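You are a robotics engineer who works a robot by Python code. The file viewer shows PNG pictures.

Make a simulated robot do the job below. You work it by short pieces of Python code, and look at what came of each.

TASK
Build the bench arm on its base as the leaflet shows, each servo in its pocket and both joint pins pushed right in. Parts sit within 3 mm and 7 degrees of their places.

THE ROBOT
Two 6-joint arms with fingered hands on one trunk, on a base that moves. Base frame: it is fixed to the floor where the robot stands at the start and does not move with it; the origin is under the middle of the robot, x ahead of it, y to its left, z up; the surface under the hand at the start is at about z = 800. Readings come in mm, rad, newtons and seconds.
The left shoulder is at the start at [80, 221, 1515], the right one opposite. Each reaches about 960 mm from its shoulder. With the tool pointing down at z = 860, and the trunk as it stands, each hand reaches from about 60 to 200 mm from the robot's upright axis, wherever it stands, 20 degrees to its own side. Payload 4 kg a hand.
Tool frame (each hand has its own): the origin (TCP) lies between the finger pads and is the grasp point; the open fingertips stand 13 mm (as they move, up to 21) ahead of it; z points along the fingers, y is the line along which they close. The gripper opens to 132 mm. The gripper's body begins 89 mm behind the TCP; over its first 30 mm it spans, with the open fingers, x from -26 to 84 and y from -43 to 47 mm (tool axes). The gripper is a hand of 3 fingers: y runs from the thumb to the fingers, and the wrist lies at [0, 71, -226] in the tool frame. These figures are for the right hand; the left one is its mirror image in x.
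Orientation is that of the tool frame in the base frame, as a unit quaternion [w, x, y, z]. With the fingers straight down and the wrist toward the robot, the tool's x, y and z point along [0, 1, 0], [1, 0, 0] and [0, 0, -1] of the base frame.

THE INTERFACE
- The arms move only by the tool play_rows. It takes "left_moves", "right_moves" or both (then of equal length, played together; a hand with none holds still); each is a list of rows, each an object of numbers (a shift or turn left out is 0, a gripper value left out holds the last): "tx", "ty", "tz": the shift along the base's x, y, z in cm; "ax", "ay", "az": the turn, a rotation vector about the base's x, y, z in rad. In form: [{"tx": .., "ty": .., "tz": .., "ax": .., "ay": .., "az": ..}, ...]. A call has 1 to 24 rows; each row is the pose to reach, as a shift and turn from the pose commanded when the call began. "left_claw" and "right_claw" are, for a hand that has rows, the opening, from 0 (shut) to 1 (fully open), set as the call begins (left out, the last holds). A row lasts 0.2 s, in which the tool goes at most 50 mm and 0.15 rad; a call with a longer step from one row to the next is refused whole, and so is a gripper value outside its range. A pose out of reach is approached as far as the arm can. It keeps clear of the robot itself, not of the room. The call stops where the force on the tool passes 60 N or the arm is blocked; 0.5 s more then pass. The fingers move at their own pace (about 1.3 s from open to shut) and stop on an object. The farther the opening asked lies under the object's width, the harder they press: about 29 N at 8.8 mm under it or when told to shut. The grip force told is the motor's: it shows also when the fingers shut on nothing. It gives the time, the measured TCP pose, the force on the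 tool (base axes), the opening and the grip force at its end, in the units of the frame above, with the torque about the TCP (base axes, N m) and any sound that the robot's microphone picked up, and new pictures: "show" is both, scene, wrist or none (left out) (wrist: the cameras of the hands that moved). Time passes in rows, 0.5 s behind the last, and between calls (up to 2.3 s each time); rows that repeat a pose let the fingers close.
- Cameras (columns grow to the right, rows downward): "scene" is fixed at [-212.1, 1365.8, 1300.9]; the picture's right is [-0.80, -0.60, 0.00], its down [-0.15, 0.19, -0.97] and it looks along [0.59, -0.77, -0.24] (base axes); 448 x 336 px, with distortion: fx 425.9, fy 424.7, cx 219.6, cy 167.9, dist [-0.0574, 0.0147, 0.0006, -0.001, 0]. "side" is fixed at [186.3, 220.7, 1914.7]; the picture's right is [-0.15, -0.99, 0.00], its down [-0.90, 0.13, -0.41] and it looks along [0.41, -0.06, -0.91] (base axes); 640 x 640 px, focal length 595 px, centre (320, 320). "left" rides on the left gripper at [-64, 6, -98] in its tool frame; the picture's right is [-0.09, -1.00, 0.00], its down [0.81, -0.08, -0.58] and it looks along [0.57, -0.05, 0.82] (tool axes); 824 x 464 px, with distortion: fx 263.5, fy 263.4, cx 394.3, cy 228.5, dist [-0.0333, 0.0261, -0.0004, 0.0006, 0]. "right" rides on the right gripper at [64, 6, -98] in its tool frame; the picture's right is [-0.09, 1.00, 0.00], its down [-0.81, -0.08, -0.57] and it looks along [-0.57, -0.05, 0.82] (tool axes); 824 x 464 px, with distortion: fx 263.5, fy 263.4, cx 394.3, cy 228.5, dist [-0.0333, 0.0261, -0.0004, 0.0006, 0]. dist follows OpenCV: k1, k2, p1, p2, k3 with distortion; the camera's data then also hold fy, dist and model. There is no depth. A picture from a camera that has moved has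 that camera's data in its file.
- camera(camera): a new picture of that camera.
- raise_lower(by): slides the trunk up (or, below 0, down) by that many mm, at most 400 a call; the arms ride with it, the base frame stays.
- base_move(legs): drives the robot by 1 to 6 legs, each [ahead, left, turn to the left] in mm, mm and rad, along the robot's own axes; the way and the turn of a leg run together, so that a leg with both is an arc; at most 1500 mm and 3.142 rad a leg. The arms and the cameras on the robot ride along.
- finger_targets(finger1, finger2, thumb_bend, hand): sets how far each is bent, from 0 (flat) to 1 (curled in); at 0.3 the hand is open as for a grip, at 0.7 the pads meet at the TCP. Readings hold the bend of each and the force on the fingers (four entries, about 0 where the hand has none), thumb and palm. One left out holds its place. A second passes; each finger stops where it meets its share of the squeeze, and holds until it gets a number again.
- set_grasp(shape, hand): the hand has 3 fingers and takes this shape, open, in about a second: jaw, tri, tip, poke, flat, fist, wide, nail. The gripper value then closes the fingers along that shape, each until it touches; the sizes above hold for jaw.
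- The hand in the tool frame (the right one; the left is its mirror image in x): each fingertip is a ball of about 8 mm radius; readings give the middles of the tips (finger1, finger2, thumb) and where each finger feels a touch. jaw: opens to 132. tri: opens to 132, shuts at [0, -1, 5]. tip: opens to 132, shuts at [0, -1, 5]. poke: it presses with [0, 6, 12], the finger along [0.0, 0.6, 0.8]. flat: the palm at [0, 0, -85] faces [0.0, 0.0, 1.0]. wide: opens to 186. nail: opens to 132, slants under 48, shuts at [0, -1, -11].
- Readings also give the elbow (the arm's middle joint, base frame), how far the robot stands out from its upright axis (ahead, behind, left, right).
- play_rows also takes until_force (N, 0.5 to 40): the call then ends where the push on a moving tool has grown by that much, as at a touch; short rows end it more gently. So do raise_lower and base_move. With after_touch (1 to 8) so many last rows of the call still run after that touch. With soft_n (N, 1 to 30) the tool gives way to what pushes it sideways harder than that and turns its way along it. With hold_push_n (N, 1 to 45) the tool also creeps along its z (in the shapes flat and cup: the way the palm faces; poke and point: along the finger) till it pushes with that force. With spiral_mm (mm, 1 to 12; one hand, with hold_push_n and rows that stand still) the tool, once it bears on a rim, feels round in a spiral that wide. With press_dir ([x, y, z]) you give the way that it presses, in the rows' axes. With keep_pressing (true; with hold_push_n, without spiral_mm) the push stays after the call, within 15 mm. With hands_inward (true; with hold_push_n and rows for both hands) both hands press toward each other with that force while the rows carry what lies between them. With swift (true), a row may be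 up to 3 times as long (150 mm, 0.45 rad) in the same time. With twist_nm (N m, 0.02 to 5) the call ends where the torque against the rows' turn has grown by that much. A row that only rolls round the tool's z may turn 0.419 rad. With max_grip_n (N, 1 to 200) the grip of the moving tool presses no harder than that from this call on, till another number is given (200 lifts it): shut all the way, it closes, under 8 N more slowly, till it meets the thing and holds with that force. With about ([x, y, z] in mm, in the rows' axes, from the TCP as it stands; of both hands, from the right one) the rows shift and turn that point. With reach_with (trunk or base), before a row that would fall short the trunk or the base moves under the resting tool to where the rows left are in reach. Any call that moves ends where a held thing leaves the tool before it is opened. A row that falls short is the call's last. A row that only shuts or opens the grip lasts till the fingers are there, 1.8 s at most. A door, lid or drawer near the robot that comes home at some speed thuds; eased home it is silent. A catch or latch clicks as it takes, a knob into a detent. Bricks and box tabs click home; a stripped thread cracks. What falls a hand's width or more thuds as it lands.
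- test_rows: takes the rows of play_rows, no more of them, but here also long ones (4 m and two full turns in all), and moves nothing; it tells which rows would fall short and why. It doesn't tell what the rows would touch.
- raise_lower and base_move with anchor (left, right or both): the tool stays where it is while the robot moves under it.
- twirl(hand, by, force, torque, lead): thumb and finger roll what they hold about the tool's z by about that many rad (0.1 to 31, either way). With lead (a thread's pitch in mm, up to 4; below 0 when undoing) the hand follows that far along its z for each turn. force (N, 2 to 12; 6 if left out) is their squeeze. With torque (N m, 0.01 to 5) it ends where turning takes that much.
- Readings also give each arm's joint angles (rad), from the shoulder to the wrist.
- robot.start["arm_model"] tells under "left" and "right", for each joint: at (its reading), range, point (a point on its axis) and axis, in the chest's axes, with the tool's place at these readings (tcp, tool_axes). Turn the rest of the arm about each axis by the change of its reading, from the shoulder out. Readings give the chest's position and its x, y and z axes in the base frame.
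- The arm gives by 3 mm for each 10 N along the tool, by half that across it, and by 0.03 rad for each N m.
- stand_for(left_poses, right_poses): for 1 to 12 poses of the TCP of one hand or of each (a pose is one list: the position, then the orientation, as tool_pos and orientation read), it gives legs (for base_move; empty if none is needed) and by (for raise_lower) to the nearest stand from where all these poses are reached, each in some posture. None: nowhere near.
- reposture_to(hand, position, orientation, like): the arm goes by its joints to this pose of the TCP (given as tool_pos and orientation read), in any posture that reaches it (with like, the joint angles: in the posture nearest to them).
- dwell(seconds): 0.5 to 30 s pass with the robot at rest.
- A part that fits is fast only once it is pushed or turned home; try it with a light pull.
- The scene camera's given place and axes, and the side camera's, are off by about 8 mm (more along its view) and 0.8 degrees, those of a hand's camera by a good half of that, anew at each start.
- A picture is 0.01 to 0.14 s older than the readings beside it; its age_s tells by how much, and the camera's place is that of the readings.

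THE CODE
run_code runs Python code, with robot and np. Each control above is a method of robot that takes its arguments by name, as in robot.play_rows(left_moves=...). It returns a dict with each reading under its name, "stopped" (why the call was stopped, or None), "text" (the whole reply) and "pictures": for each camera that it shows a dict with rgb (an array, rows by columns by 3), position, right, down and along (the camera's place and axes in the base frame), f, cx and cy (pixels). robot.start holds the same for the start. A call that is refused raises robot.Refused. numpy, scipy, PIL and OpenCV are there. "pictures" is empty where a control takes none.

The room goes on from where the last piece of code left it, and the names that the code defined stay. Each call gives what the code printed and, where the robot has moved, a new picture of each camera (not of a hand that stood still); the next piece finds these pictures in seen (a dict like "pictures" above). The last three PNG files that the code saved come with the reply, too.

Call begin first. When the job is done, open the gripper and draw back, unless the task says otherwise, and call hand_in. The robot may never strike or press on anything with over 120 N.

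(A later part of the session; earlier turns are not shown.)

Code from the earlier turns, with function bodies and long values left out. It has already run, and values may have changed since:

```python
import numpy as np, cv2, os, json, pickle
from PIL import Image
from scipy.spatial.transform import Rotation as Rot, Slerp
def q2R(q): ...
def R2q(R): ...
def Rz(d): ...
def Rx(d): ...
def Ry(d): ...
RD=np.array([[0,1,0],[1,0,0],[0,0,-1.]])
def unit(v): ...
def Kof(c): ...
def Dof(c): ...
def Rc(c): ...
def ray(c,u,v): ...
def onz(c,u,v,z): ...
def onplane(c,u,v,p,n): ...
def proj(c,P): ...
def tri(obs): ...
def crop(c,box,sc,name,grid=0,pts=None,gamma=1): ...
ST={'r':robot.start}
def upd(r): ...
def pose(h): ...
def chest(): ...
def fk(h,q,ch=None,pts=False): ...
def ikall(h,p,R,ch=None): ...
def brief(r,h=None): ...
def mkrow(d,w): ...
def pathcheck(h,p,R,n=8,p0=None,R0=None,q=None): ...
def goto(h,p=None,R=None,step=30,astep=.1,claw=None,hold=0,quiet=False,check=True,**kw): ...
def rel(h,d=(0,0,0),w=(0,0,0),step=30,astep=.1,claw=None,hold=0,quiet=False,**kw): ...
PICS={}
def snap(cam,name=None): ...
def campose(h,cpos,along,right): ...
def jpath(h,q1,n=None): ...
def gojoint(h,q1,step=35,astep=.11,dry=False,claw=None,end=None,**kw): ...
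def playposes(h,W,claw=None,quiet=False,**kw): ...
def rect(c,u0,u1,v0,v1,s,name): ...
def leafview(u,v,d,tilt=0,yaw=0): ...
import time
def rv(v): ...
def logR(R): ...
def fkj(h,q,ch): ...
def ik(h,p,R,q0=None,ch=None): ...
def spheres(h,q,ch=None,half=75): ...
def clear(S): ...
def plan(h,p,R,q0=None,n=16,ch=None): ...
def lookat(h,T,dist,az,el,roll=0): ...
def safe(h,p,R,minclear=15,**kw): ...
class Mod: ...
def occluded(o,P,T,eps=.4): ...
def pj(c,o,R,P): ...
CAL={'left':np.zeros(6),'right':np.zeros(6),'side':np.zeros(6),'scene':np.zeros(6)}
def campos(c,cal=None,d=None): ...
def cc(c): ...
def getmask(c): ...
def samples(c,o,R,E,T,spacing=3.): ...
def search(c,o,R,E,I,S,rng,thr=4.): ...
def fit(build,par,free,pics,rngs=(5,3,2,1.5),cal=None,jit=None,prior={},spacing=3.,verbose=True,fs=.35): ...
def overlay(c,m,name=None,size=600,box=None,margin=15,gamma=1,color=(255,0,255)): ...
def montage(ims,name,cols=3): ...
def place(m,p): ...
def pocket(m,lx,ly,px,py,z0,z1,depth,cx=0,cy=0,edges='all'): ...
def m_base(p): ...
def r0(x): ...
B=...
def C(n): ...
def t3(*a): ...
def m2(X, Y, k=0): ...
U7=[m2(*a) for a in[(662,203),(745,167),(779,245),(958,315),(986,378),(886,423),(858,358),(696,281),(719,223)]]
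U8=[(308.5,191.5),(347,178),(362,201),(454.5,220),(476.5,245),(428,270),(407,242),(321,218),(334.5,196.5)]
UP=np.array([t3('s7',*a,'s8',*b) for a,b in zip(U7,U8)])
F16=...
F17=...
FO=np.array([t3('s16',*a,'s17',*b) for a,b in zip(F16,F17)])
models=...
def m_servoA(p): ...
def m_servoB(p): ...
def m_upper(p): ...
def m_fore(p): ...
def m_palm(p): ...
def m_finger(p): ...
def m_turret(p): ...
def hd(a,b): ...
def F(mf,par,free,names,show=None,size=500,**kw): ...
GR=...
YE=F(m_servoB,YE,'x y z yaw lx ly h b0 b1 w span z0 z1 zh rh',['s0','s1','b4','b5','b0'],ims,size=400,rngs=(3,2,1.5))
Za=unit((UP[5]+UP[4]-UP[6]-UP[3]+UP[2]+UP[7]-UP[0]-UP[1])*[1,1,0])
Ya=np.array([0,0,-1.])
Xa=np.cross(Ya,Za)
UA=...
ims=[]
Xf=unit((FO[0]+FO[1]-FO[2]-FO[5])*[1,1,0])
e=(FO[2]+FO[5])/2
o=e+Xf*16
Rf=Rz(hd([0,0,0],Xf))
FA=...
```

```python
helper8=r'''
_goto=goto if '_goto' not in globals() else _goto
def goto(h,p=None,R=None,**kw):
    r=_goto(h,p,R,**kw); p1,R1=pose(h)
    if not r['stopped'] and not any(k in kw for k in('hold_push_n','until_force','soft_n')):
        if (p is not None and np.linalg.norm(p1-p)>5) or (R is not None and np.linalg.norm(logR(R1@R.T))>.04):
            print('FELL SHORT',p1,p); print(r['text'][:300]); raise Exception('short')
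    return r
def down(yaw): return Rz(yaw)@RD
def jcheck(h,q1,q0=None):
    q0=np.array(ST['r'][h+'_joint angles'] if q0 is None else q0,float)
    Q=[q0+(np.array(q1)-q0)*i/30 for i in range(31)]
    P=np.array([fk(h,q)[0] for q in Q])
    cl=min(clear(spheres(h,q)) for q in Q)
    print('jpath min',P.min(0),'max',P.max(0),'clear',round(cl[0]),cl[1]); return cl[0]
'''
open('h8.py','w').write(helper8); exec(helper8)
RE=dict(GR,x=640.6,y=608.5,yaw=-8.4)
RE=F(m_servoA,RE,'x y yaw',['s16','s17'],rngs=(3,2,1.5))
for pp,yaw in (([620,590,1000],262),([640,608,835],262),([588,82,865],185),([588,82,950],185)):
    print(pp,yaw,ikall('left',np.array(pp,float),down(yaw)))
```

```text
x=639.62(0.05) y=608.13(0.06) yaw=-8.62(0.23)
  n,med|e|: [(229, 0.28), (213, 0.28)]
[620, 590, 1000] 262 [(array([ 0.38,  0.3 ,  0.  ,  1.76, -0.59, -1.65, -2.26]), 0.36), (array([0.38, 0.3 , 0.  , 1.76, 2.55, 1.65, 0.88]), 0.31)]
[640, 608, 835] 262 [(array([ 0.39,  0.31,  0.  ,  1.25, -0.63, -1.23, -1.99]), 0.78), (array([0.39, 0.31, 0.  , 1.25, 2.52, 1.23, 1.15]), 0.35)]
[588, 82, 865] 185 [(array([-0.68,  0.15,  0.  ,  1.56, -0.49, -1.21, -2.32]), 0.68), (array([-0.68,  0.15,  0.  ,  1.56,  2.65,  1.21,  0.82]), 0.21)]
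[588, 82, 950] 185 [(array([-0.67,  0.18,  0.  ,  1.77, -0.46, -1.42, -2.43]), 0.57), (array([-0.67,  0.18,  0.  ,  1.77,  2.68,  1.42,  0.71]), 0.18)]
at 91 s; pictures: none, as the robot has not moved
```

```python
safe('left',[640,520,1020],pose('left')[1])
p=np.array([630,590,1000.]);R=down(262)
q1,e,mg=ik('left',p,R,[0.38,0.3,0,1.76,-0.59,-1.65,-2.26])
if jcheck('left',q1)>90:
    gojoint('left',q1,end=(p,R)); print(ST['r']['left_joint angles'])
    safe('left',[640,608,900],R,hold=2); c=snap('left','r0')
    RE=F(m_servoA,RE,'x y yaw',['r0'],rngs=(4,2,1.5))
    overlay(c,place(m_servoA(RE),RE),'a.png')
```

```text
t=92.2 stop=None | l p=[641.0, 520.5, 1018.2] F=[0.6, 0.7, -0.5] T=[0.01, 0.04, -0.02] w=131.8 g=0.0
jpath min [630.   497.19 971.14] max [ 696.87  590.   1026.4 ] clear 115 table
t=99.4 stop=None | l p=[630.0, 590.9, 999.3] F=[-0.3, -1.1, 0.5] T=[0.0, 0.0, 0.01] w=131.8 g=0.1
[0.367, 0.311, 0.0, 1.747, -0.604, -1.656, -2.258]
t=100.8 stop=None | l p=[638.5, 608.3, 901.6] F=[0.5, 0.1, 0.0] T=[-0.01, 0.0, 0.01] w=131.8 g=0.1
x=639.68(0.07) y=605.72(0.08) yaw=-8.55(0.32)
  n,med|e|: [(192, 0.39)]
at 101 s; pictures: scene, left, side, a.png
```

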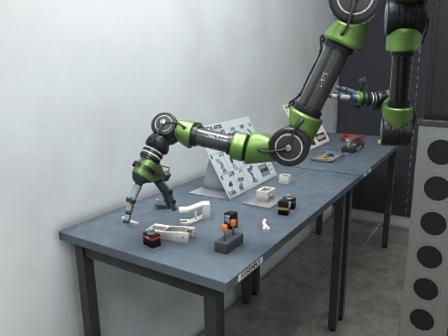

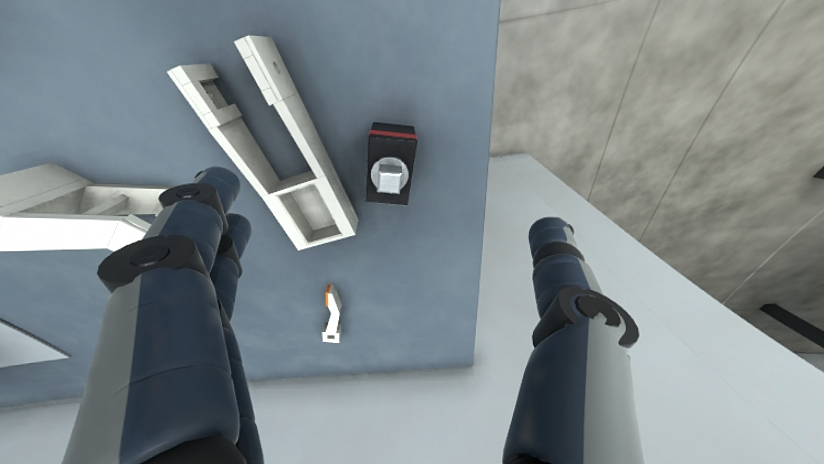

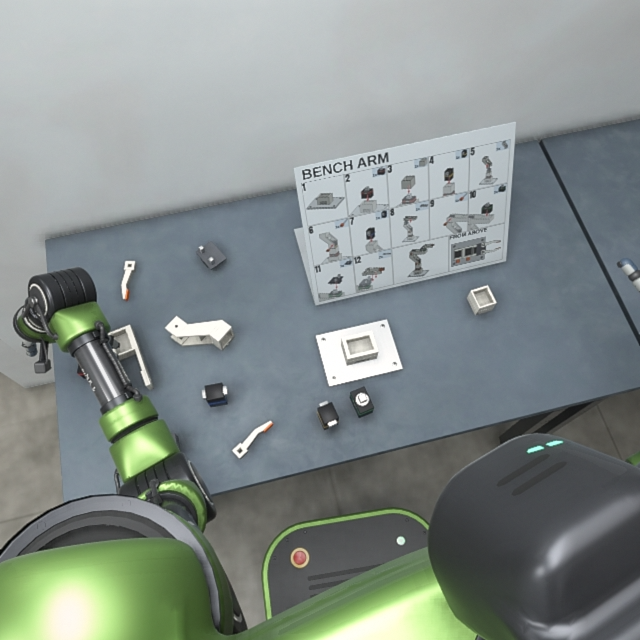

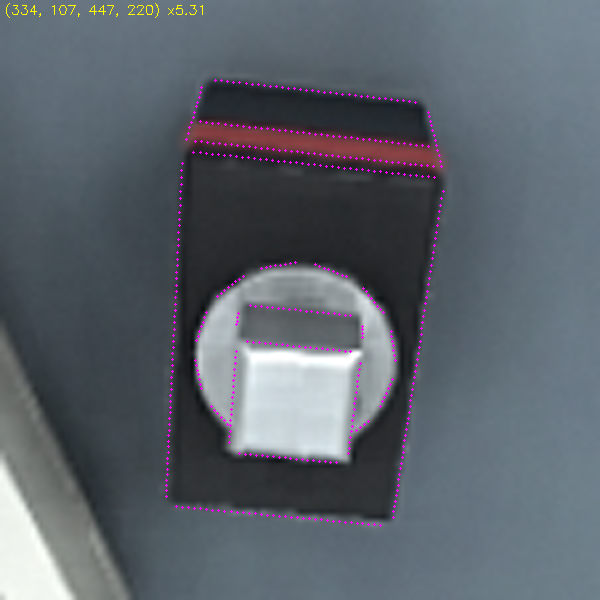

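```python
for i,(pp,yaw) in enumerate((([640,540,910],280),([660,470,925],250),([650,570,895],225))):
    safe('left',pp,down(yaw),hold=2,quiet=True); snap('left','r%d'%(i+1))
def multi(objs,free,names,**kw):
    """objs: {name:(mf,par)}; free: {name:'x y'}"""
    par={n+'.'+k:v for n,(mf,p) in objs.items() for k,v in p.items()}
    cache={}
    def build(P):
        M=Mod()
        for n,(mf,p) in objs.items():
            q={k:P[n+'.'+k] for k in p}; key=(n,tuple(q.values()))
            if key not in cache:
                if len(cache)>400: cache.clear()
                cache[key]=place(mf(q),q)
            M.E+=cache[key].E; M.T+=cache[key].T
        return M
    P=fit(build,par,[n+'.'+k for n,f in free.items() for k in f.split()],[PICS[n] for n in names],**kw)
    for n,(mf,p) in objs.items(): p.update({k:P[n+'.'+k] for k in p})
    return build(P)
RE['y']=607
t=time.time()
M=multi(dict(B=(m_base,B),GR=(m_servoA,GR),YE=(m_servoB,YE),UA=(m_upper,UA),FA=(m_fore,FA)),dict(B='x y z yaw L W',GR='x y z yaw',YE='x y z yaw',UA='x y z yaw W',FA='x y z yaw z0'),['b0','b1','b2','b3','b4','b5','s0','s1','s7','s8','s9','s14','s16','s17','r0','r1','r2','r3'],rngs=(4,2,1.5),cal='left',jit=(.65,.08),spacing=4)
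print(time.time()-t)
for n in ['b0','b1','b2','b3','b4','b5','s0','s1','s7','s8','s9','s14','s16','s17','r0','r1','r2','r3']: print(n,PICS[n]['d'])
montage([overlay(PICS[n],M,size=464,box=(0,0,824,464)) for n in('r0','r1','r2','r3')],'a.png',2)
```

```text
B.x=588.01(0.29) B.y=80.55(0.24) B.z=808.15(0.43) B.yaw=-85.06(0.05) B.L=149.71(0.10) B.W=109.50(0.08) GR.x=482.23(0.29) GR.y=95.28(0.25) GR.z=801.62(0.44) GR.yaw=13.67(0.13) YE.x=463.94(0.27) YE.y=163.35(0.25) YE.z=801.43(0.44) YE.yaw=-75.75(0.18) UA.x=679.87(0.25) UA.y=427.17(0.21) UA.z=827.35(0.43) UA.yaw=133.67(0.06) UA.W=51.95(0.09) FA.x=586.25(0.27) FA.y=517.37(0.20) FA.z=815.54(0.42) FA.yaw=15.56(0.05) FA.z0=-14.58(0.14)
  n,med|e|: [(717, 0.22), (625, 0.21), (667, 0.21), (539, 0.2), (573, 0.16), (568, 0.15), (641, 0.27), (661, 0.22), (305, 0.17), (334, 0.16), (447, 0.23), (220, 0.16), (397, 0.16), (496, 0.21), (573, 0.15), (580, 0.15), (515, 0.12), (590, 0.17)]
  cal [ 1.96 -3.02 -0.08  0.18 -0.04 -0.05] [0.21 0.22 0.44 0.03 0.03 0.04]
38.00619697570801
b0 [ 0.13  0.94  0.54 -0.01  0.04  0.01]
b1 [-0.55 -1.04  0.99 -0.03  0.05 -0.05]
b2 [ 1.24 -0.01  0.21  0.03 -0.06 -0.  ]
b3 [ 0.26 -0.76 -0.53 -0.07  0.04  0.07]
b4 [ 1.04  0.54 -0.08  0.   -0.04  0.04]
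b5 [-1.37  0.46 -0.52 -0.04 -0.01 -0.02]
s0 [-1.16  0.06  0.55 -0.01  0.04  0.04]
s1 [-0.11  0.78 -0.59  0.03  0.07 -0.02]
s7 [ 0.67 -0.43 -0.73  0.05 -0.08 -0.02]
s8 [ 0.87 -0.51 -0.91 -0.04  0.02 -0.03]
s9 [-0.16 -0.23 -0.79 -0.04  0.03  0.02]
s14 [ 0.69  0.24 -0.33  0.02 -0.06 -0.02]
s16 [-0.09 -0.66 -0.77  0.1   0.02 -0.02]
s17 [ 0.4   0.55 -0.82  0.07  0.05  0.03]
r0 [-0.65  0.14  0.58 -0.03  0.04 -0.  ]
r1 [-0.7   0.18  0.69  0.07  0.03 -0.1 ]
r2 [ 0.78  0.37  1.36 -0.11 -0.06  0.08]
r3 [-1.31 -0.61  1.14  0.08  0.02 -0.03]
at 106 s; pictures: scene, left, side, a.png
```

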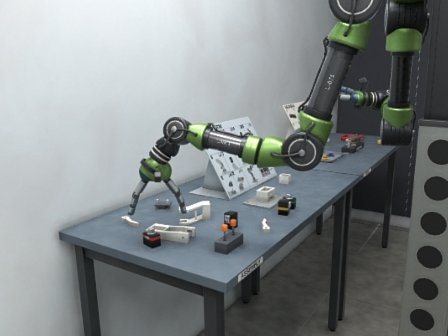

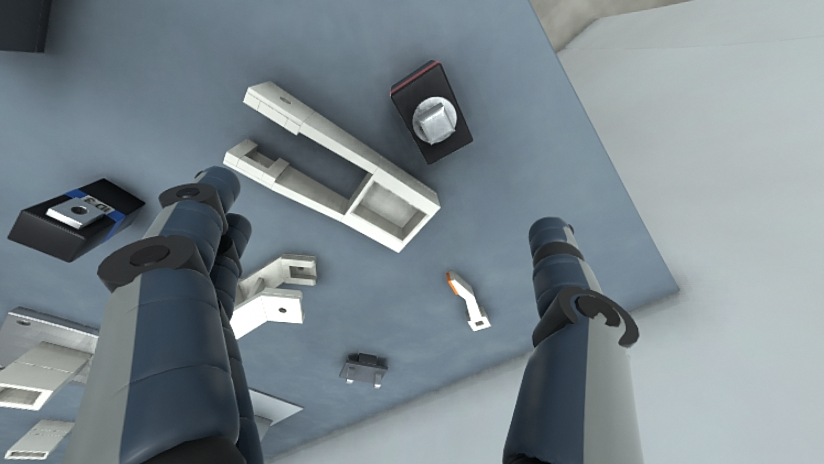

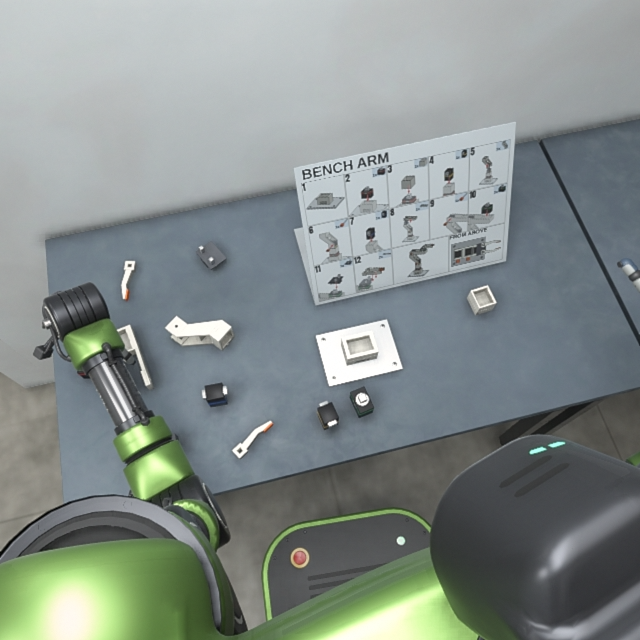

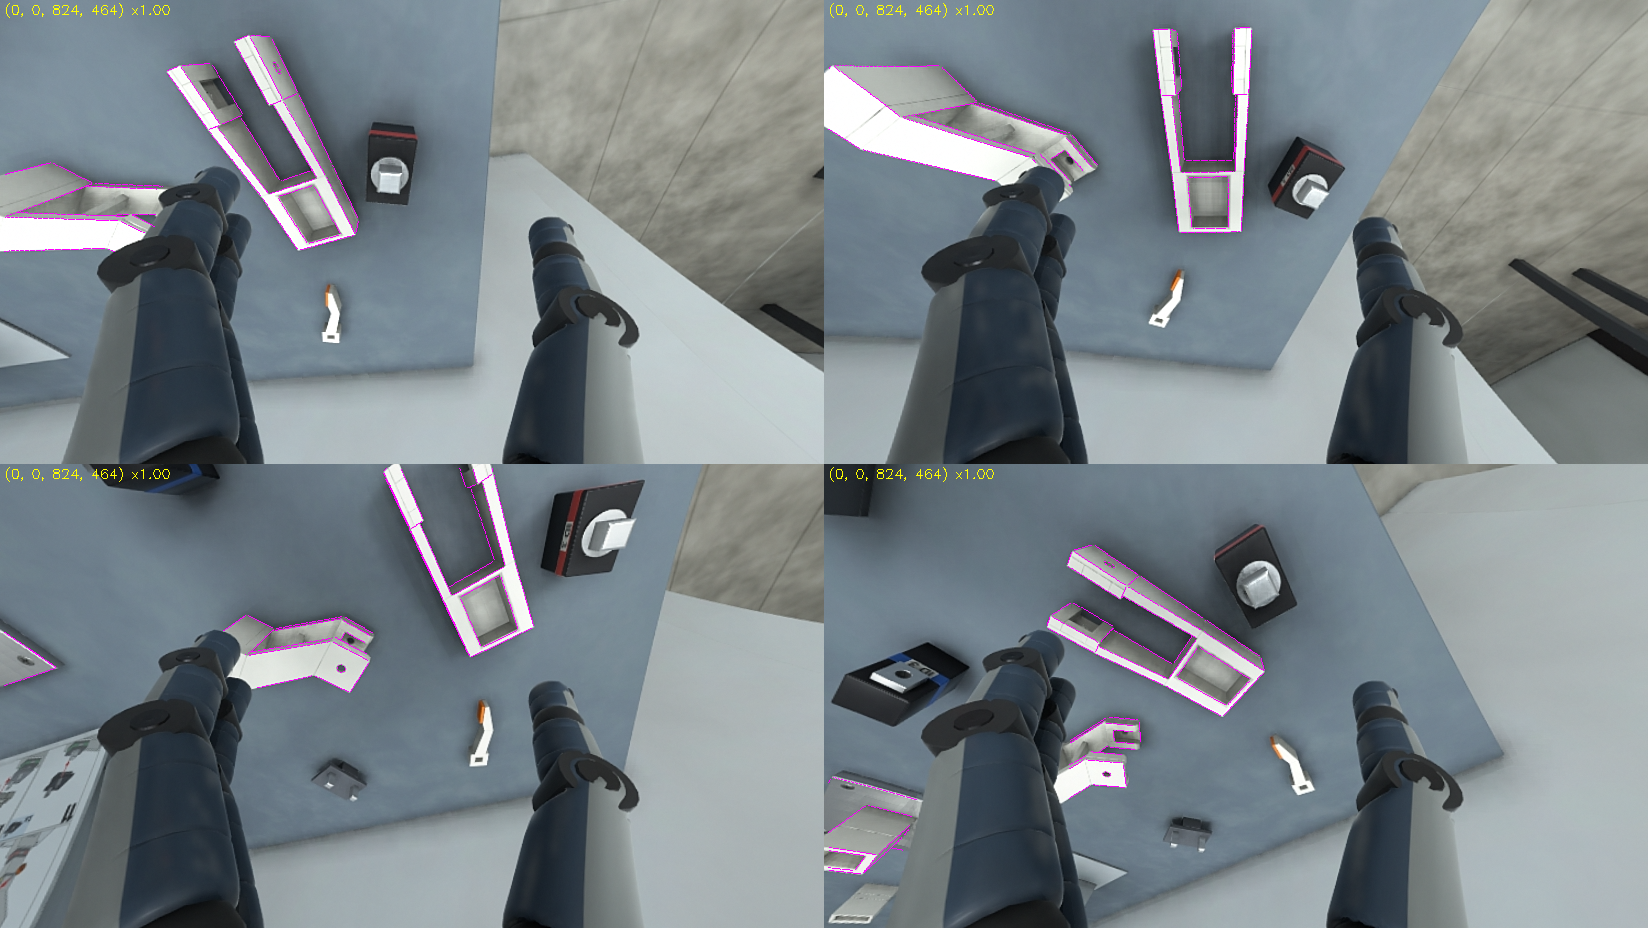

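```python
def camtool(h):
    L=[c for c in PICS.values() if c['cam']==h]
    t=np.mean([c['tR'].T@(c['position']-c['tp']) for c in L],0)
    R=Rot.from_matrix([c['tR'].T@Rc(c) for c in L]).mean().as_matrix()
    return t,R
tn,Rn=camtool('left');print(tn,Rn);CAMN={'left':(tn,Rn)}
B['floor']=1;B['dep']=18
B=F(m_base,B,'dep',['b0','b1','b3','b4','b5','s0','s1'],rngs=(3,2,1.5))
RE=F(m_servoA,RE,'x y z yaw lx ly h b0 b1 s hd hh ch rd',['s16','s17','r0','r1','r2','r3'],rngs=(3,2,1.5))
safe('left',[RE['x'],RE['y'],890],down(270+RE['yaw']),hold=2)
for w in (60,45,30,15):
    r=rel('left',claw=w/132,hold=6,quiet=True);print(w,r['left_gripper_width'],r['left_fingertips'],r['left_bend'])
    if w==30: snap('left','hand30'); snap('scene','sc30')
r=rel('left',claw=44/132,hold=5,quiet=True);print(r['left_gripper_width'],r['left_fingertips'])
crop(PICS['sc30'],(100,130,220,260),7,'a.png');crop(PICS['hand30'],(200,100,600,464),2.5,'b.png',grid=20);
```

```text
[-64.41   5.49 -97.85] [[-0.09  0.81  0.57]
 [-1.   -0.08 -0.05]
 [ 0.   -0.57  0.82]]
dep=16.61(0.13)
  n,med|e|: [(281, 0.15), (407, 0.2), (449, 0.11), (461, 0.16), (501, 0.13), (426, 0.2), (302, 0.16)]
x=640.38(0.03) y=607.13(0.04) z=800.43(0.19) yaw=-8.57(0.10) lx=45.58(0.07) ly=29.41(0.08) h=35.28(0.21) b0=22.54(0.21) b1=31.20(0.21) s=15.63(0.22) hd=6.01(0.30) hh=49.99(0.21) ch=3.37(0.24) rd=12.14(0.05)
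  n,med|e|: [(224, 0.26), (210, 0.37), (185, 0.22), (232, 0.22), (339, 0.2), (225, 0.34)]
t=107.8 stop=None | l p=[639.6, 607.3, 893.2] F=[0.3, 0.0, -0.6] T=[-0.02, 0.02, -0.01] w=131.8 g=0.1
60 59.7 [[-12.0, 36.7, 4.9], [12.2, 37.0, 5.6], [0.3, -39.3, 4.3]] [0.52, 0.52, 0.52]
45 45.4 [[-11.8, 30.4, 4.9], [12.5, 30.0, 5.6], [0.4, -31.3, 3.6]] [0.57, 0.57, 0.56]
30 29.7 [[-11.3, 23.1, 5.1], [12.2, 22.7, 4.6], [-0.1, -23.4, 3.4]] [0.61, 0.61, 0.61]
15 13.2 [[-12.3, 15.0, 6.0], [12.3, 15.4, 6.0], [0.7, -17.2, 4.2]] [0.65, 0.65, 0.66]
42.5 [[-12.0, 29.9, 6.4], [12.3, 29.9, 5.7], [-0.1, -30.7, 3.7]]
at 119 s; pictures: scene, left, side, a.png, b.png
```

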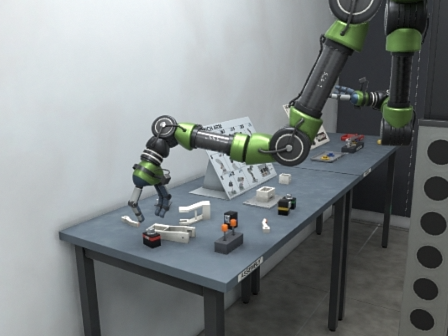

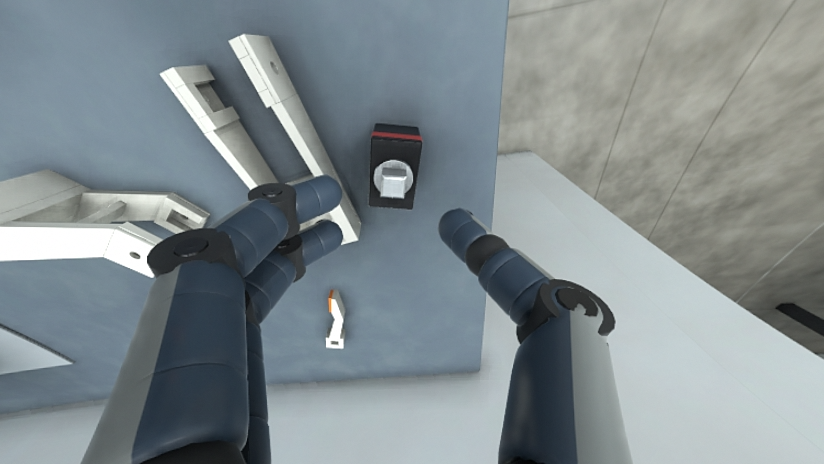

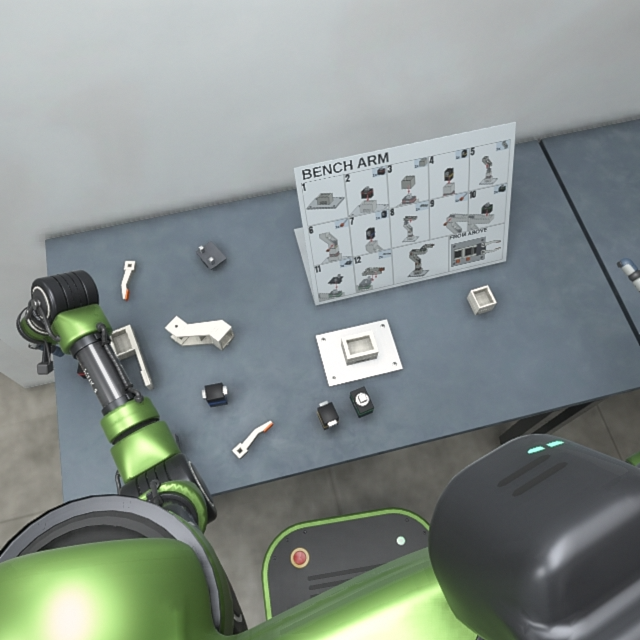

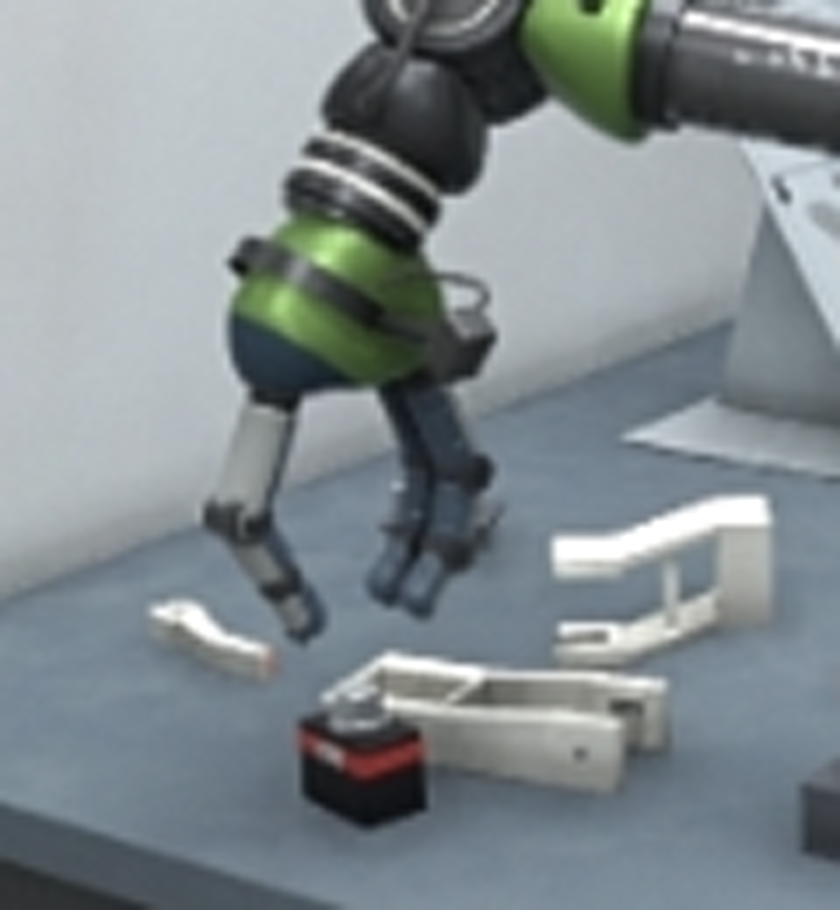

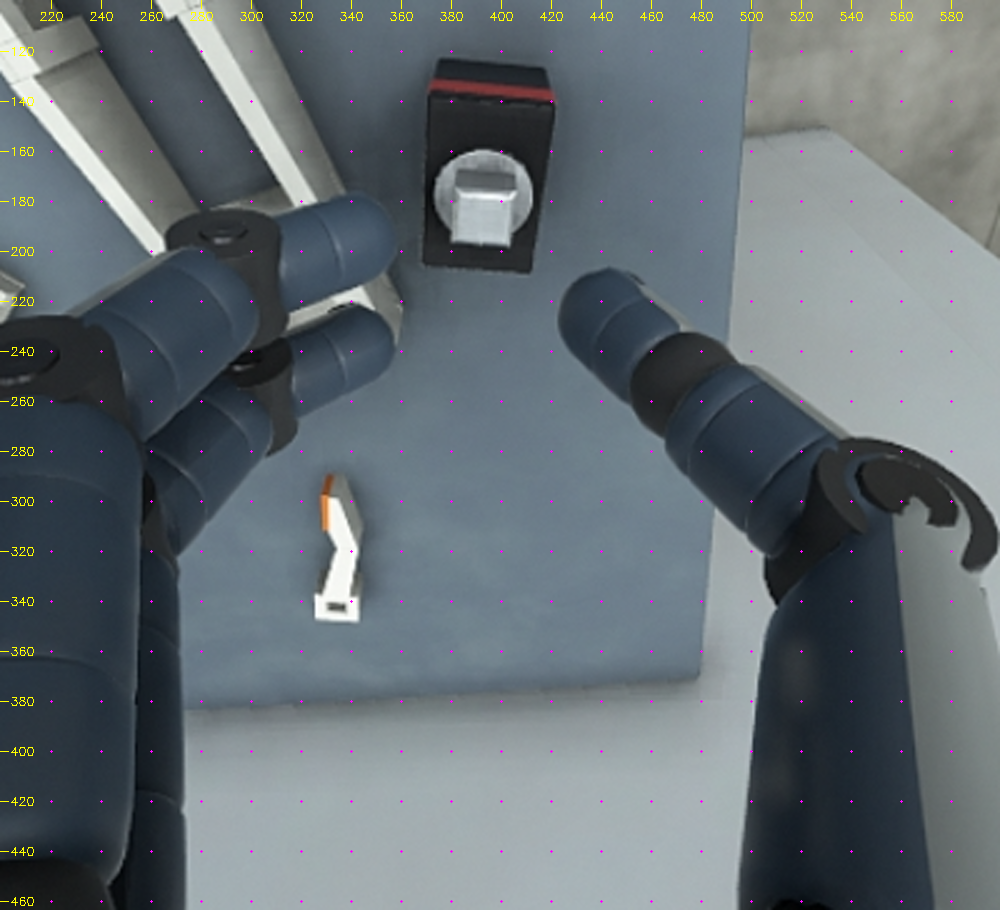

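```python
helper9=r'''
def truecam(h):
    tn,Rn=CAMN[h]; return tn+Rn@CAL[h][:3],Rn@rv(np.radians(CAL[h][3:]))
def fingermask(c):
    if c['cam'] not in CAMN: return
    if c['tips'][0][1]>70: c.pop('mask',None); return
    o,R=truecam(c['cam']); polys=[]
    for t in c['tips']:
        t=np.array(t,float); sg=np.sign(t[1]) if abs(t[1])>1 else 1
        kn=np.array([t[0]*1.25,sg*(50+abs(t[1])*.33),-40]); rt=np.array([t[0]*1.3,sg*38,-85])
        if sg<0: kn[1]=-(46+abs(t[1])*.38)
        for a,b,ra,rb in((t,kn,9.3,14),(kn,rt,15,16)):
            pts=[]
            for cen,rad in((a,ra),(b,rb)):
                for v in np.random.RandomState(0).randn(150,3): pts.append(cen+unit(v)*rad)
            pts=np.array(pts); pts=pts[((pts-o)@R)[:,2]>12]
            X=(pts-o)@R; uv=np.c_[X[:,0]/X[:,2]*c['f']+c['cx'],X[:,1]/X[:,2]*c['f']+c['cy']]
            polys.append(cv2.convexHull(uv.astype(np.int32))[:,0])
    c['mask']=polys
_snap=snap if '_snap' not in globals() else _snap
def snap(cam,name=None):
    c=_snap(cam,name)
    if cam in('left','right'): fingermask(c)
    return c
def toolfrom(c):
    """tool pose implied by the (refined) camera pose of a picture"""
    o,R=campos(c); t,Rt=truecam(c['cam']); RR=R@Rt.T
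    return o-RR@t,RR
def PR(p): return np.array([p['x'],p['y'],p['z']]),Rz(p['yaw'])@Ry(p.get('ry',0))@Rx(p.get('rx',0))
def setPR(p,t,R):
    e=Rot.from_matrix(R).as_euler('ZYX',degrees=True); q=dict(p); q.update(x=t[0],y=t[1],z=t[2],yaw=e[0],ry=e[1],rx=e[2]); return q
def inhand(c,p):
    tp,tR=toolfrom(c); t,R=PR(p); return tR.T@(t-tp),tR.T@R
def fromhand(c,p,G):
    tp,tR=toolfrom(c); return setPR(p,tp+tR@G[0],tR@G[1])
def showG(G,G0=None):
    print('in hand t',G[0],'' if G0 is None else 'change %s rot %s'%(G[0]-G0[0],np.degrees(logR(G[1]@G0[1].T))))
'''
open('h9.py','w').write(helper9); exec(helper9)
RE.update(s=14.5,hd=4,ch=1,hh=49.8)
safe('left',[RE['x'],RE['y'],860],down(270+RE['yaw']),hold=1,step=15)
c=snap('left','r4');R2=F(m_servoA,RE,'x y yaw',['r4'],rngs=(4,2,1.5)); print(toolfrom(c)[0],pose('left')[0])
a=overlay(c,place(m_servoA(R2),R2),size=464,box=(0,0,824,464)); a[getmask(c)>0]=a[getmask(c)>0]//2+np.array([60,0,0],np.uint8); Image.fromarray(a).save('a.png')
```

```text
t=120.2 stop=None | l p=[639.4, 606.5, 858.7] F=[-0.2, 0.2, 0.8] T=[0.0, 0.0, 0.0] w=42.6 g=0.1
x=641.32(0.05) y=605.74(0.06) yaw=-8.55(0.22)
  n,med|e|: [(230, 0.25)]
[641.23 604.57 860.29] [639.4 606.5 858.7]
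at 120 s; pictures: scene, left, side, a.png
```

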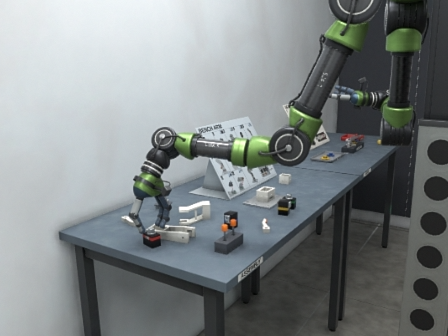

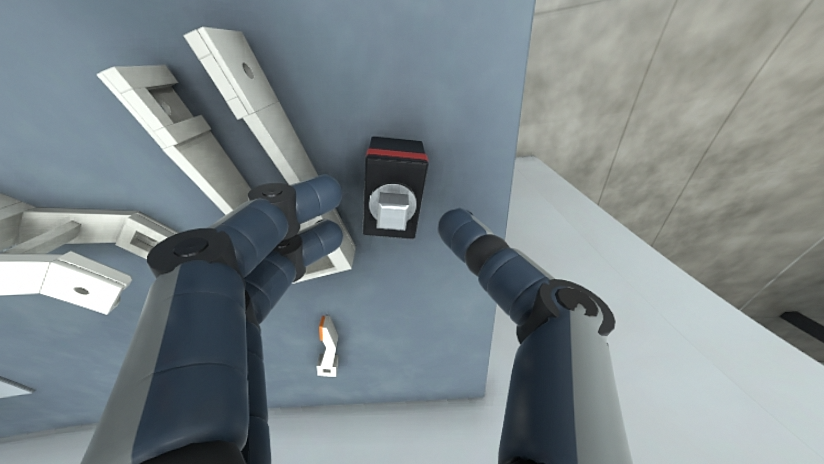

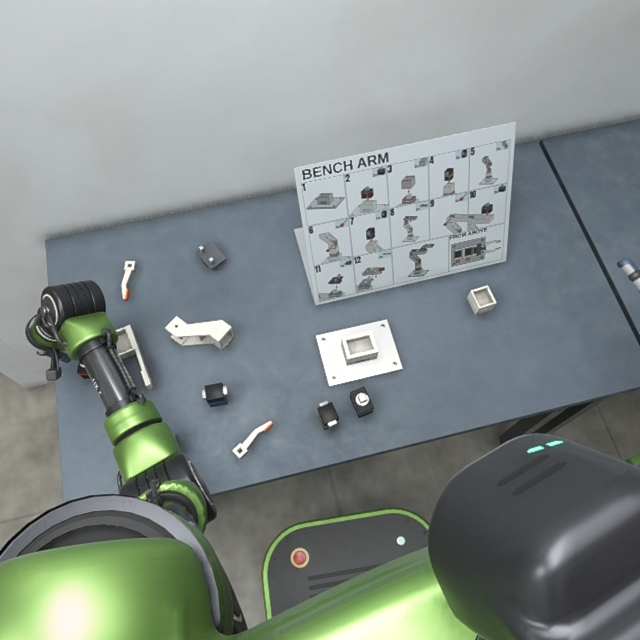

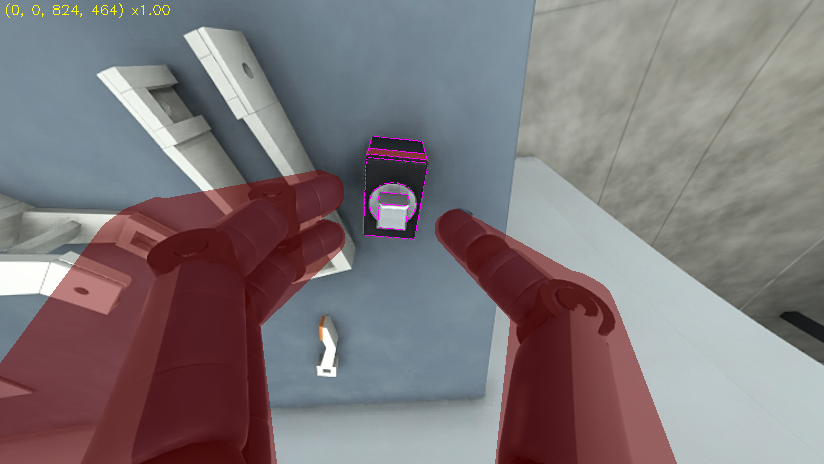

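```python
rel('left',(0.1,1.2,-26),step=6,until_force=4)
r=rel('left',claw=0,hold=6,max_grip_n=25);print(r['left_fingertips'],r['left_finger forces'])
c=snap('left','r5');R2=F(m_servoA,R2,'x y z yaw',['r5'],rngs=(4,2,1.5));G=inhand(c,R2);showG(G)
r=rel('left',(0,0,40),step=8,hold=2)
c=snap('left','r6');R3=F(m_servoA,fromhand(c,R2,G),'x y z yaw rx ry',['r6'],rngs=(3,2,1.5));G1=inhand(c,R3);showG(G1,G)
montage([overlay(PICS['r5'],place(m_servoA(R2),R2)),overlay(c,place(m_servoA(R3),R3))],'a.png')
```

```text
t=121.8 stop=None | l p=[639.4, 607.4, 832.7] F=[-0.2, -0.9, 0.3] T=[-0.02, 0.0, 0.01] w=42.6 g=0.0
t=124.1 stop=None | l p=[639.5, 607.3, 832.5] F=[0.0, -0.5, 0.2] T=[-0.03, 0.03, 0.01] w=26.0 g=25.0
[[-12.3, 20.3, 4.8], [12.3, 21.2, 5.2], [0.6, -19.3, 3.6]] [12.4, 13.1, 0.1, 0.1, 25.5, 0.0]
x=641.03(0.11) y=606.44(0.07) z=801.69(0.20) yaw=-9.05(0.23)
  n,med|e|: [(224, 0.33)]
in hand t [-0.02  0.59 31.63] 
t=125.6 stop=None | l p=[639.9, 608.6, 874.4] F=[-0.1, 0.7, -0.7] T=[0.0, 0.01, 0.0] w=25.8 g=24.9
x=640.91(0.13) y=606.61(0.18) z=842.10(0.18) yaw=-8.59(0.22) rx=2.12(0.28) ry=0.28(0.15)
  n,med|e|: [(231, 0.25)]
in hand t [-0.01 -0.72 31.95] change [ 0.02 -1.31  0.31] rot [ 2.04 -0.28 -0.45]
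at 126 s; pictures: scene, left, side, a.png
```

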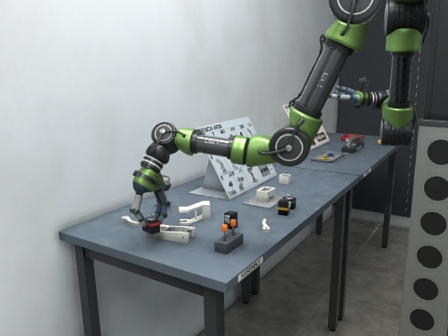

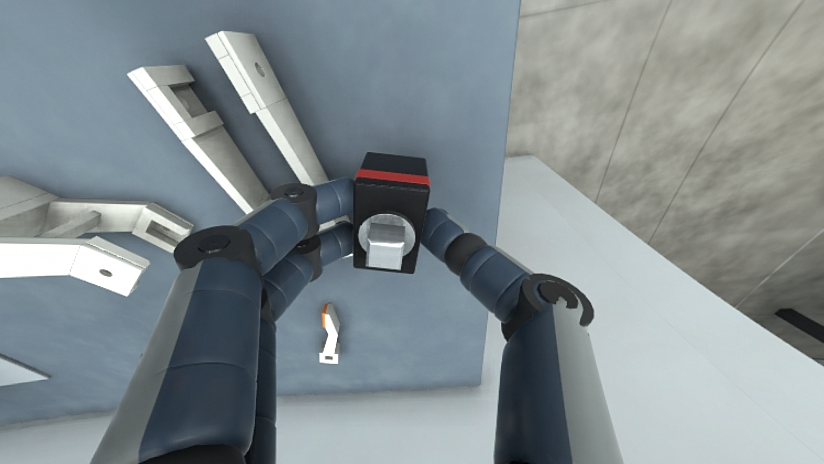

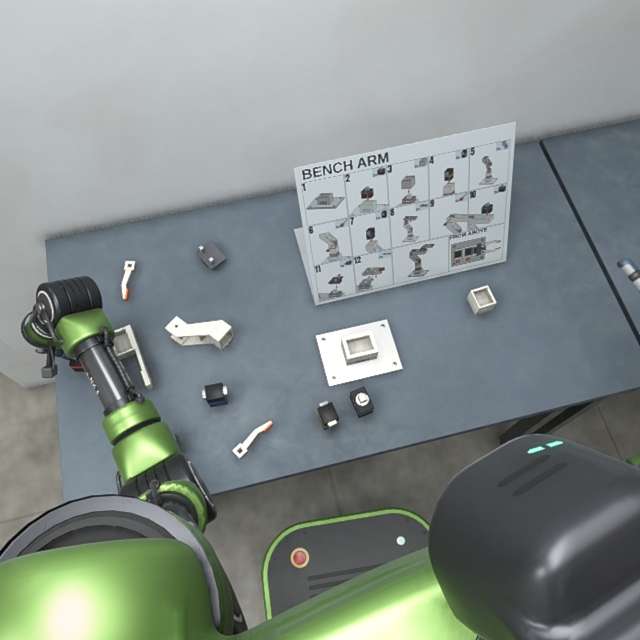

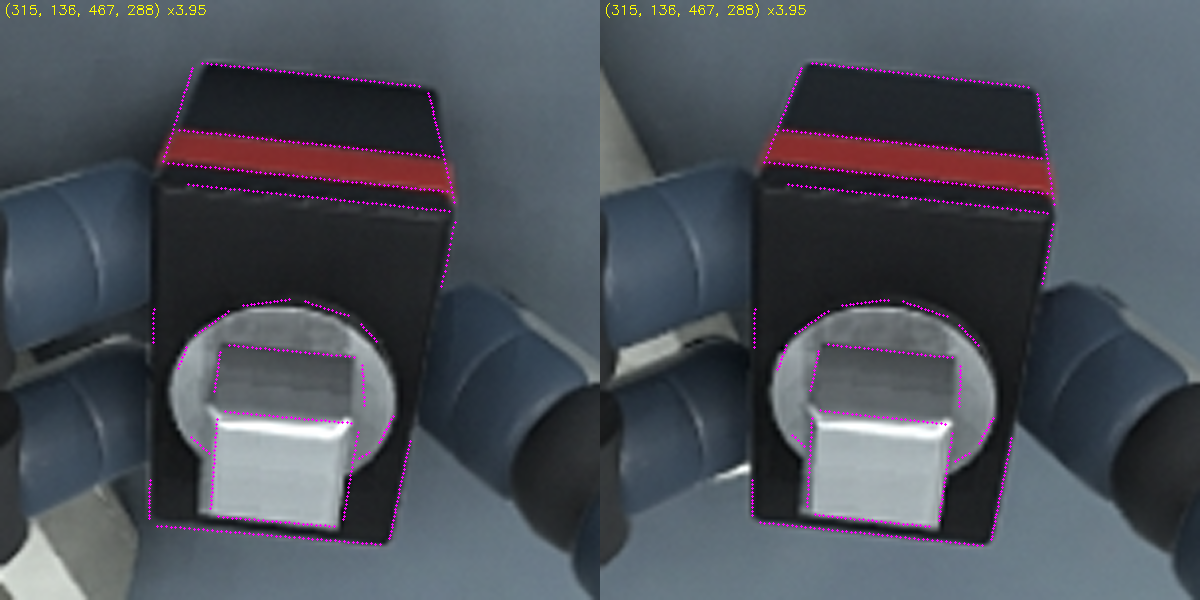

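```python
def m_servoA(p):
    m=Mod().cbox(p['lx'],p['ly'],0,p['h'])
    m.cbox(p['lx']+.5,p['ly']+.5,p['b0'],p['b1'],edges='tb',solid=False)
    m.cbox(p['s'],p['s'],p['h']+p['hd'],p['hh']-p['ch'],edges='bv'); m.cbox(p['s']-2*p['ch'],p['s']-2*p['ch'],p['hh']-p['ch'],p['hh'],edges='t')
    m.circle((0,0,p['h']+p['hd']),p['rd'],n=16)
    return m
RE.update(hd=2.5,s=14.3,ch=1)
ims=[]
RE=F(m_servoA,RE,'x y z yaw lx ly h b0 b1 s hd hh ch rd',['s16','s17','r0','r1','r2','r3','r4'],ims,size=400,rngs=(2,1.5,1.2),jit=(.4,.05))
DIMA={k:RE[k] for k in 'lx ly h b0 b1 s hd hh ch rd'.split()}
R3.update(DIMA);R3=F(m_servoA,R3,'x y z yaw rx ry',['r6'],ims,size=400,rngs=(2,1.5));G=inhand(PICS['r6'],R3);showG(G,G1)
montage(ims,'a.png',4)
def toolfor(G,t,R):
    RR=R@G[1].T; return np.array(t)-RR@G[0],RR
safe('left',pose('left')[0]+[0,0,90],pose('left')[1])
ZR=B['z']+B['h'];print(ZR)
p,R=toolfor(G,[B['x'],B['y'],ZR+70],Rz(B['yaw']));print(p,R)
safe('left',p,R,step=25)
p,R=toolfor(G,[B['x'],B['y'],ZR+25],Rz(B['yaw']))
safe('left',p,R,step=15,hold=2);c=snap('left','p0')
```

```text
x=640.69(0.22) y=606.81(0.21) z=800.69(0.55) yaw=-8.60(0.09) lx=45.30(0.13) ly=29.31(0.10) h=35.23(0.20) b0=22.59(0.19) b1=31.15(0.19) s=13.97(0.11) hd=3.40(0.12) hh=49.94(0.23) ch=0.91(0.07) rd=12.09(0.05)
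  n,med|e|: [(232, 0.18), (209, 0.12), (183, 0.17), (234, 0.15), (339, 0.17), (225, 0.23), (224, 0.18)]
x=640.70(0.12) y=606.80(0.17) z=842.54(0.17) yaw=-8.46(0.21) rx=2.59(0.25) ry=0.12(0.14)
  n,med|e|: [(225, 0.19)]
in hand t [-0.24 -0.87 31.51] change [-0.23 -0.16 -0.44] rot [ 0.46  0.17 -0.13]
t=126.8 stop=None | l p=[639.0, 607.0, 962.7] F=[0.5, -0.3, -0.9] T=[0.01, 0.0, 0.0] w=25.8 g=25.2
847.6513509368378
[588.7   80.39 949.17] [[ 0.09 -0.99 -0.05]
 [-1.   -0.09 -0.01]
 [ 0.    0.05 -1.  ]]
t=132.5 stop=None | l p=[590.1, 82.2, 948.5] F=[-0.1, -0.2, -0.3] T=[-0.02, 0.01, -0.01] w=25.5 g=25.0
t=133.7 stop=None | l p=[587.3, 80.1, 904.1] F=[0.5, 0.7, -0.8] T=[-0.03, 0.03, 0.04] w=25.5 g=25.2
at 134 s; pictures: scene, left, side, a.png
```

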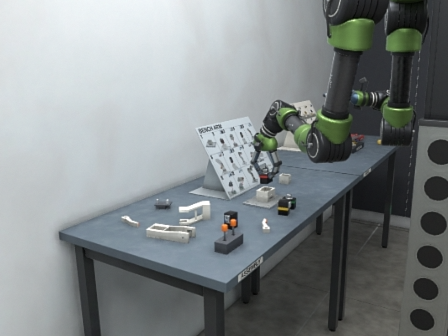

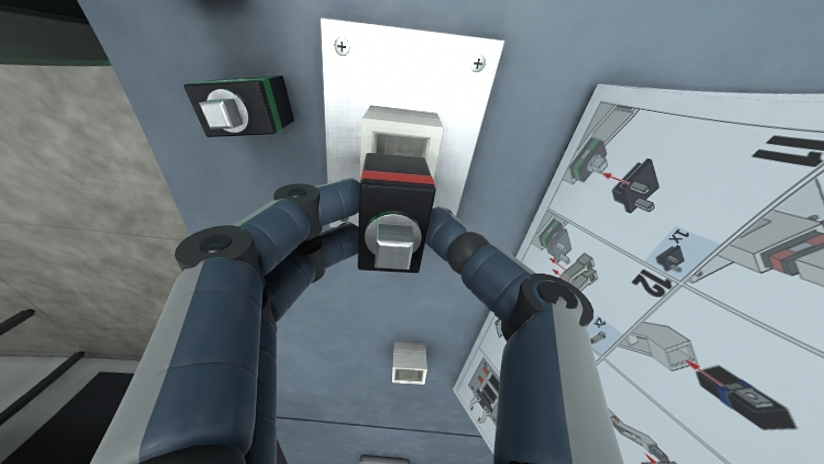

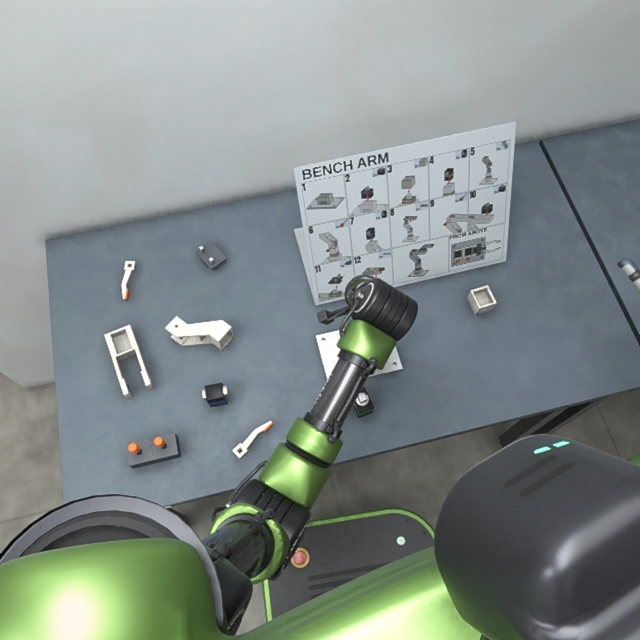

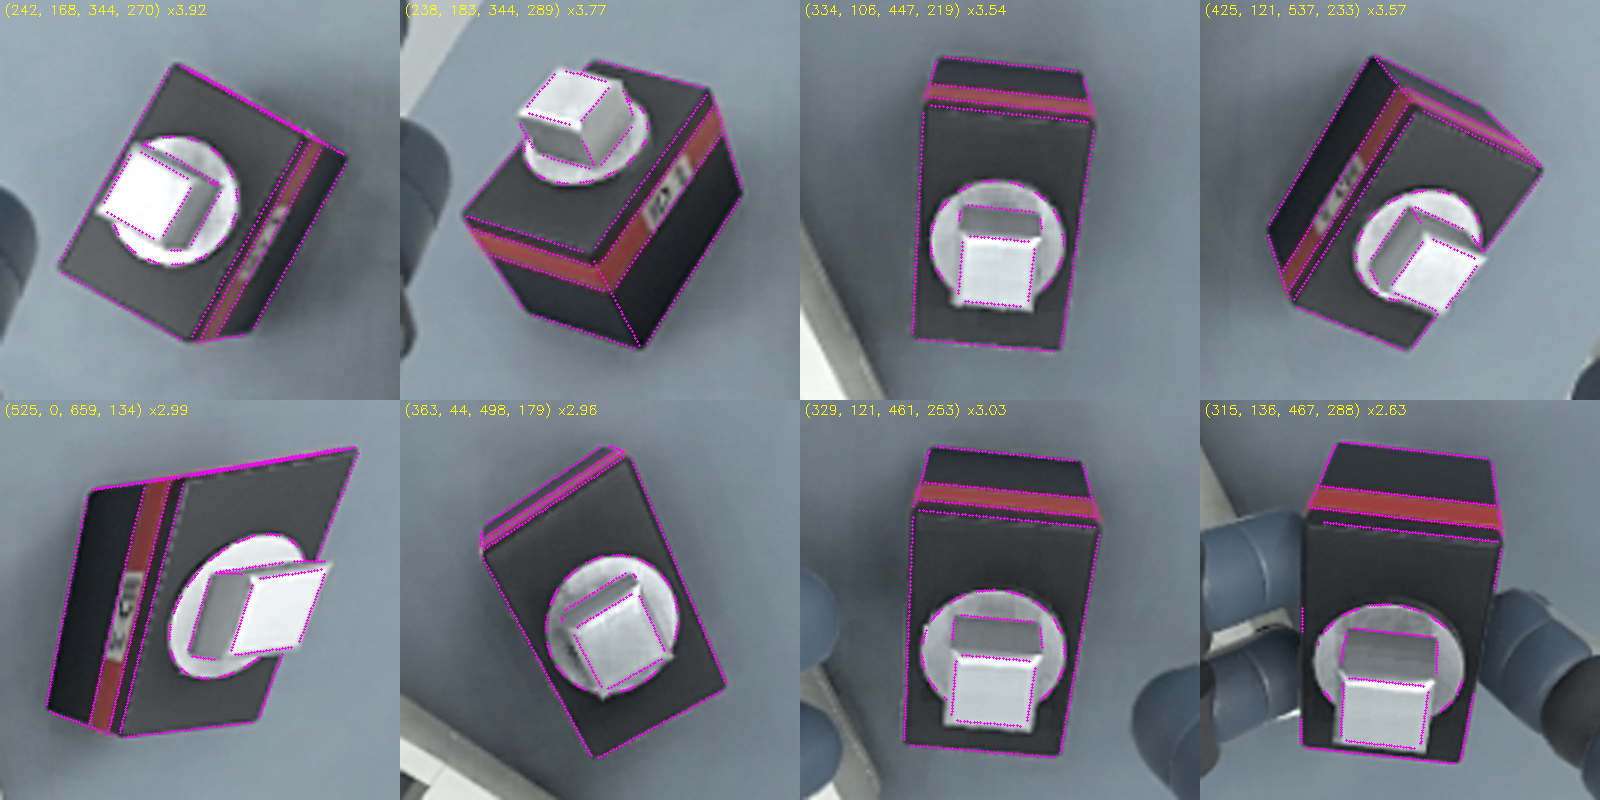

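```python
helper10=r'''
WORLD={}
def worldmod(skip=()):
    M=Mod()
    for n,(mf,p) in WORLD.items():
        if n in skip: continue
        m=place(mf(p),p); M.E+=m.E; M.T+=m.T
    return M
HELD={}
def look(name,h='left',rngs=(7,4,2,1.5),free='x y z yaw rx ry',jit=(.65,.08),show='a.png',prior={},size=800):
    c=snap(h,name); return relook(name,rngs,free,jit,show,prior,size)
def relook(name,rngs=(7,4,2,1.5),free='x y z yaw rx ry',jit=(.65,.08),show='a.png',prior={},size=800):
    c=PICS[name]; W=worldmod(); mf,p,G=HELD['mf'],HELD['p'],HELD['G']
    p=fromhand(c,p,G); loc=mf(p)
    def build(q):
        M=place(loc,q); M.E=M.E+W.E; M.T=M.T+W.T; return M
    p=fit(build,p,free.split(),[c],rngs=rngs,jit=jit,prior=prior)
    G1=inhand(c,p); showG(G1,G); HELD.update(p=p,G=G1,c=c)
    print('  d',c.get('d'),'tool',toolfrom(c)[0],'read',c['tp'])
    if show:
        o,R=campos(c); uv=pj(c,o,R,place(loc,p).arr()[0].reshape(-1,3)); ct=(uv.min(0)+uv.max(0))/2; w=int(min(464,max(uv.max(0)-uv.min(0))+130))
        x0=int(np.clip(ct[0]-w/2,0,824-w));y0=int(np.clip(ct[1]-w/2-20,0,464-w))
        montage([overlay(c,build(p),box=(x0,y0,x0+w,y0+w),size=size,gamma=.8),crop(c,(x0,y0,x0+w,y0+w),size/w,None,gamma=.8)],show)
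    return p
def err(t,R):
    a,A=PR(HELD['p']); d=np.array(t)-a; w=logR(R@A.T)
    RA=Rz(B['yaw']); print('  to target: world',d,'assembly XYZ',RA.T@d,'rot deg (assembly)',np.degrees(RA.T@w)); return d,w
def correct(t,R,h='left',frac=1,**kw):
    d,w=err(t,R); a,A=PR(HELD['p']); tp,tR=toolfrom(HELD['c'])
    new=np.array(t)+rv(w)@(tp-a)
    kw.setdefault('step',6);kw.setdefault('astep',.04);kw.setdefault('hold',1)
    return rel(h,new-tp,w,**kw)
'''
open('h10.py','w').write(helper10); exec(helper10)
B['floor']=0;B['dep']=18;GR.update(DIMA)
GR=F(m_servoA,GR,'x y z yaw',['s0','s1','b4','b5','b1'],rngs=(2,1.5))
WORLD.update(B=(m_base,B),GR=(m_servoA,GR))
HELD.update(mf=m_servoA,p=R3,G=G)
relook('p0');err([B['x'],B['y'],ZR+25],Rz(B['yaw']))
```

```text
x=482.23(0.04) y=95.30(0.03) z=801.24(0.07) yaw=13.73(0.15)
  n,med|e|: [(197, 0.44), (200, 0.18), (171, 0.2), (182, 0.24), (215, 0.35)]
x=586.50(0.18) y=79.05(0.15) z=874.38(0.20) yaw=-84.72(0.22) rx=-3.87(0.26) ry=-0.22(0.16)
  n,med|e|: [(823, 0.22)]
in hand t [-0.18 -0.68 31.48] change [ 0.06  0.19 -0.03] rot [-4.17  0.12 -0.08]
  d [-0.58 -0.08  0.42 -0.01  0.08  0.01] tool [587.2   79.01 905.86] read [587.3  80.1 904.1]
  to target: world [ 1.51  1.5  -1.73] assembly XYZ [-1.36  1.63 -1.73] rot deg (assembly) [ 3.87  0.23 -0.33]
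at 134 s; pictures: a.png
```

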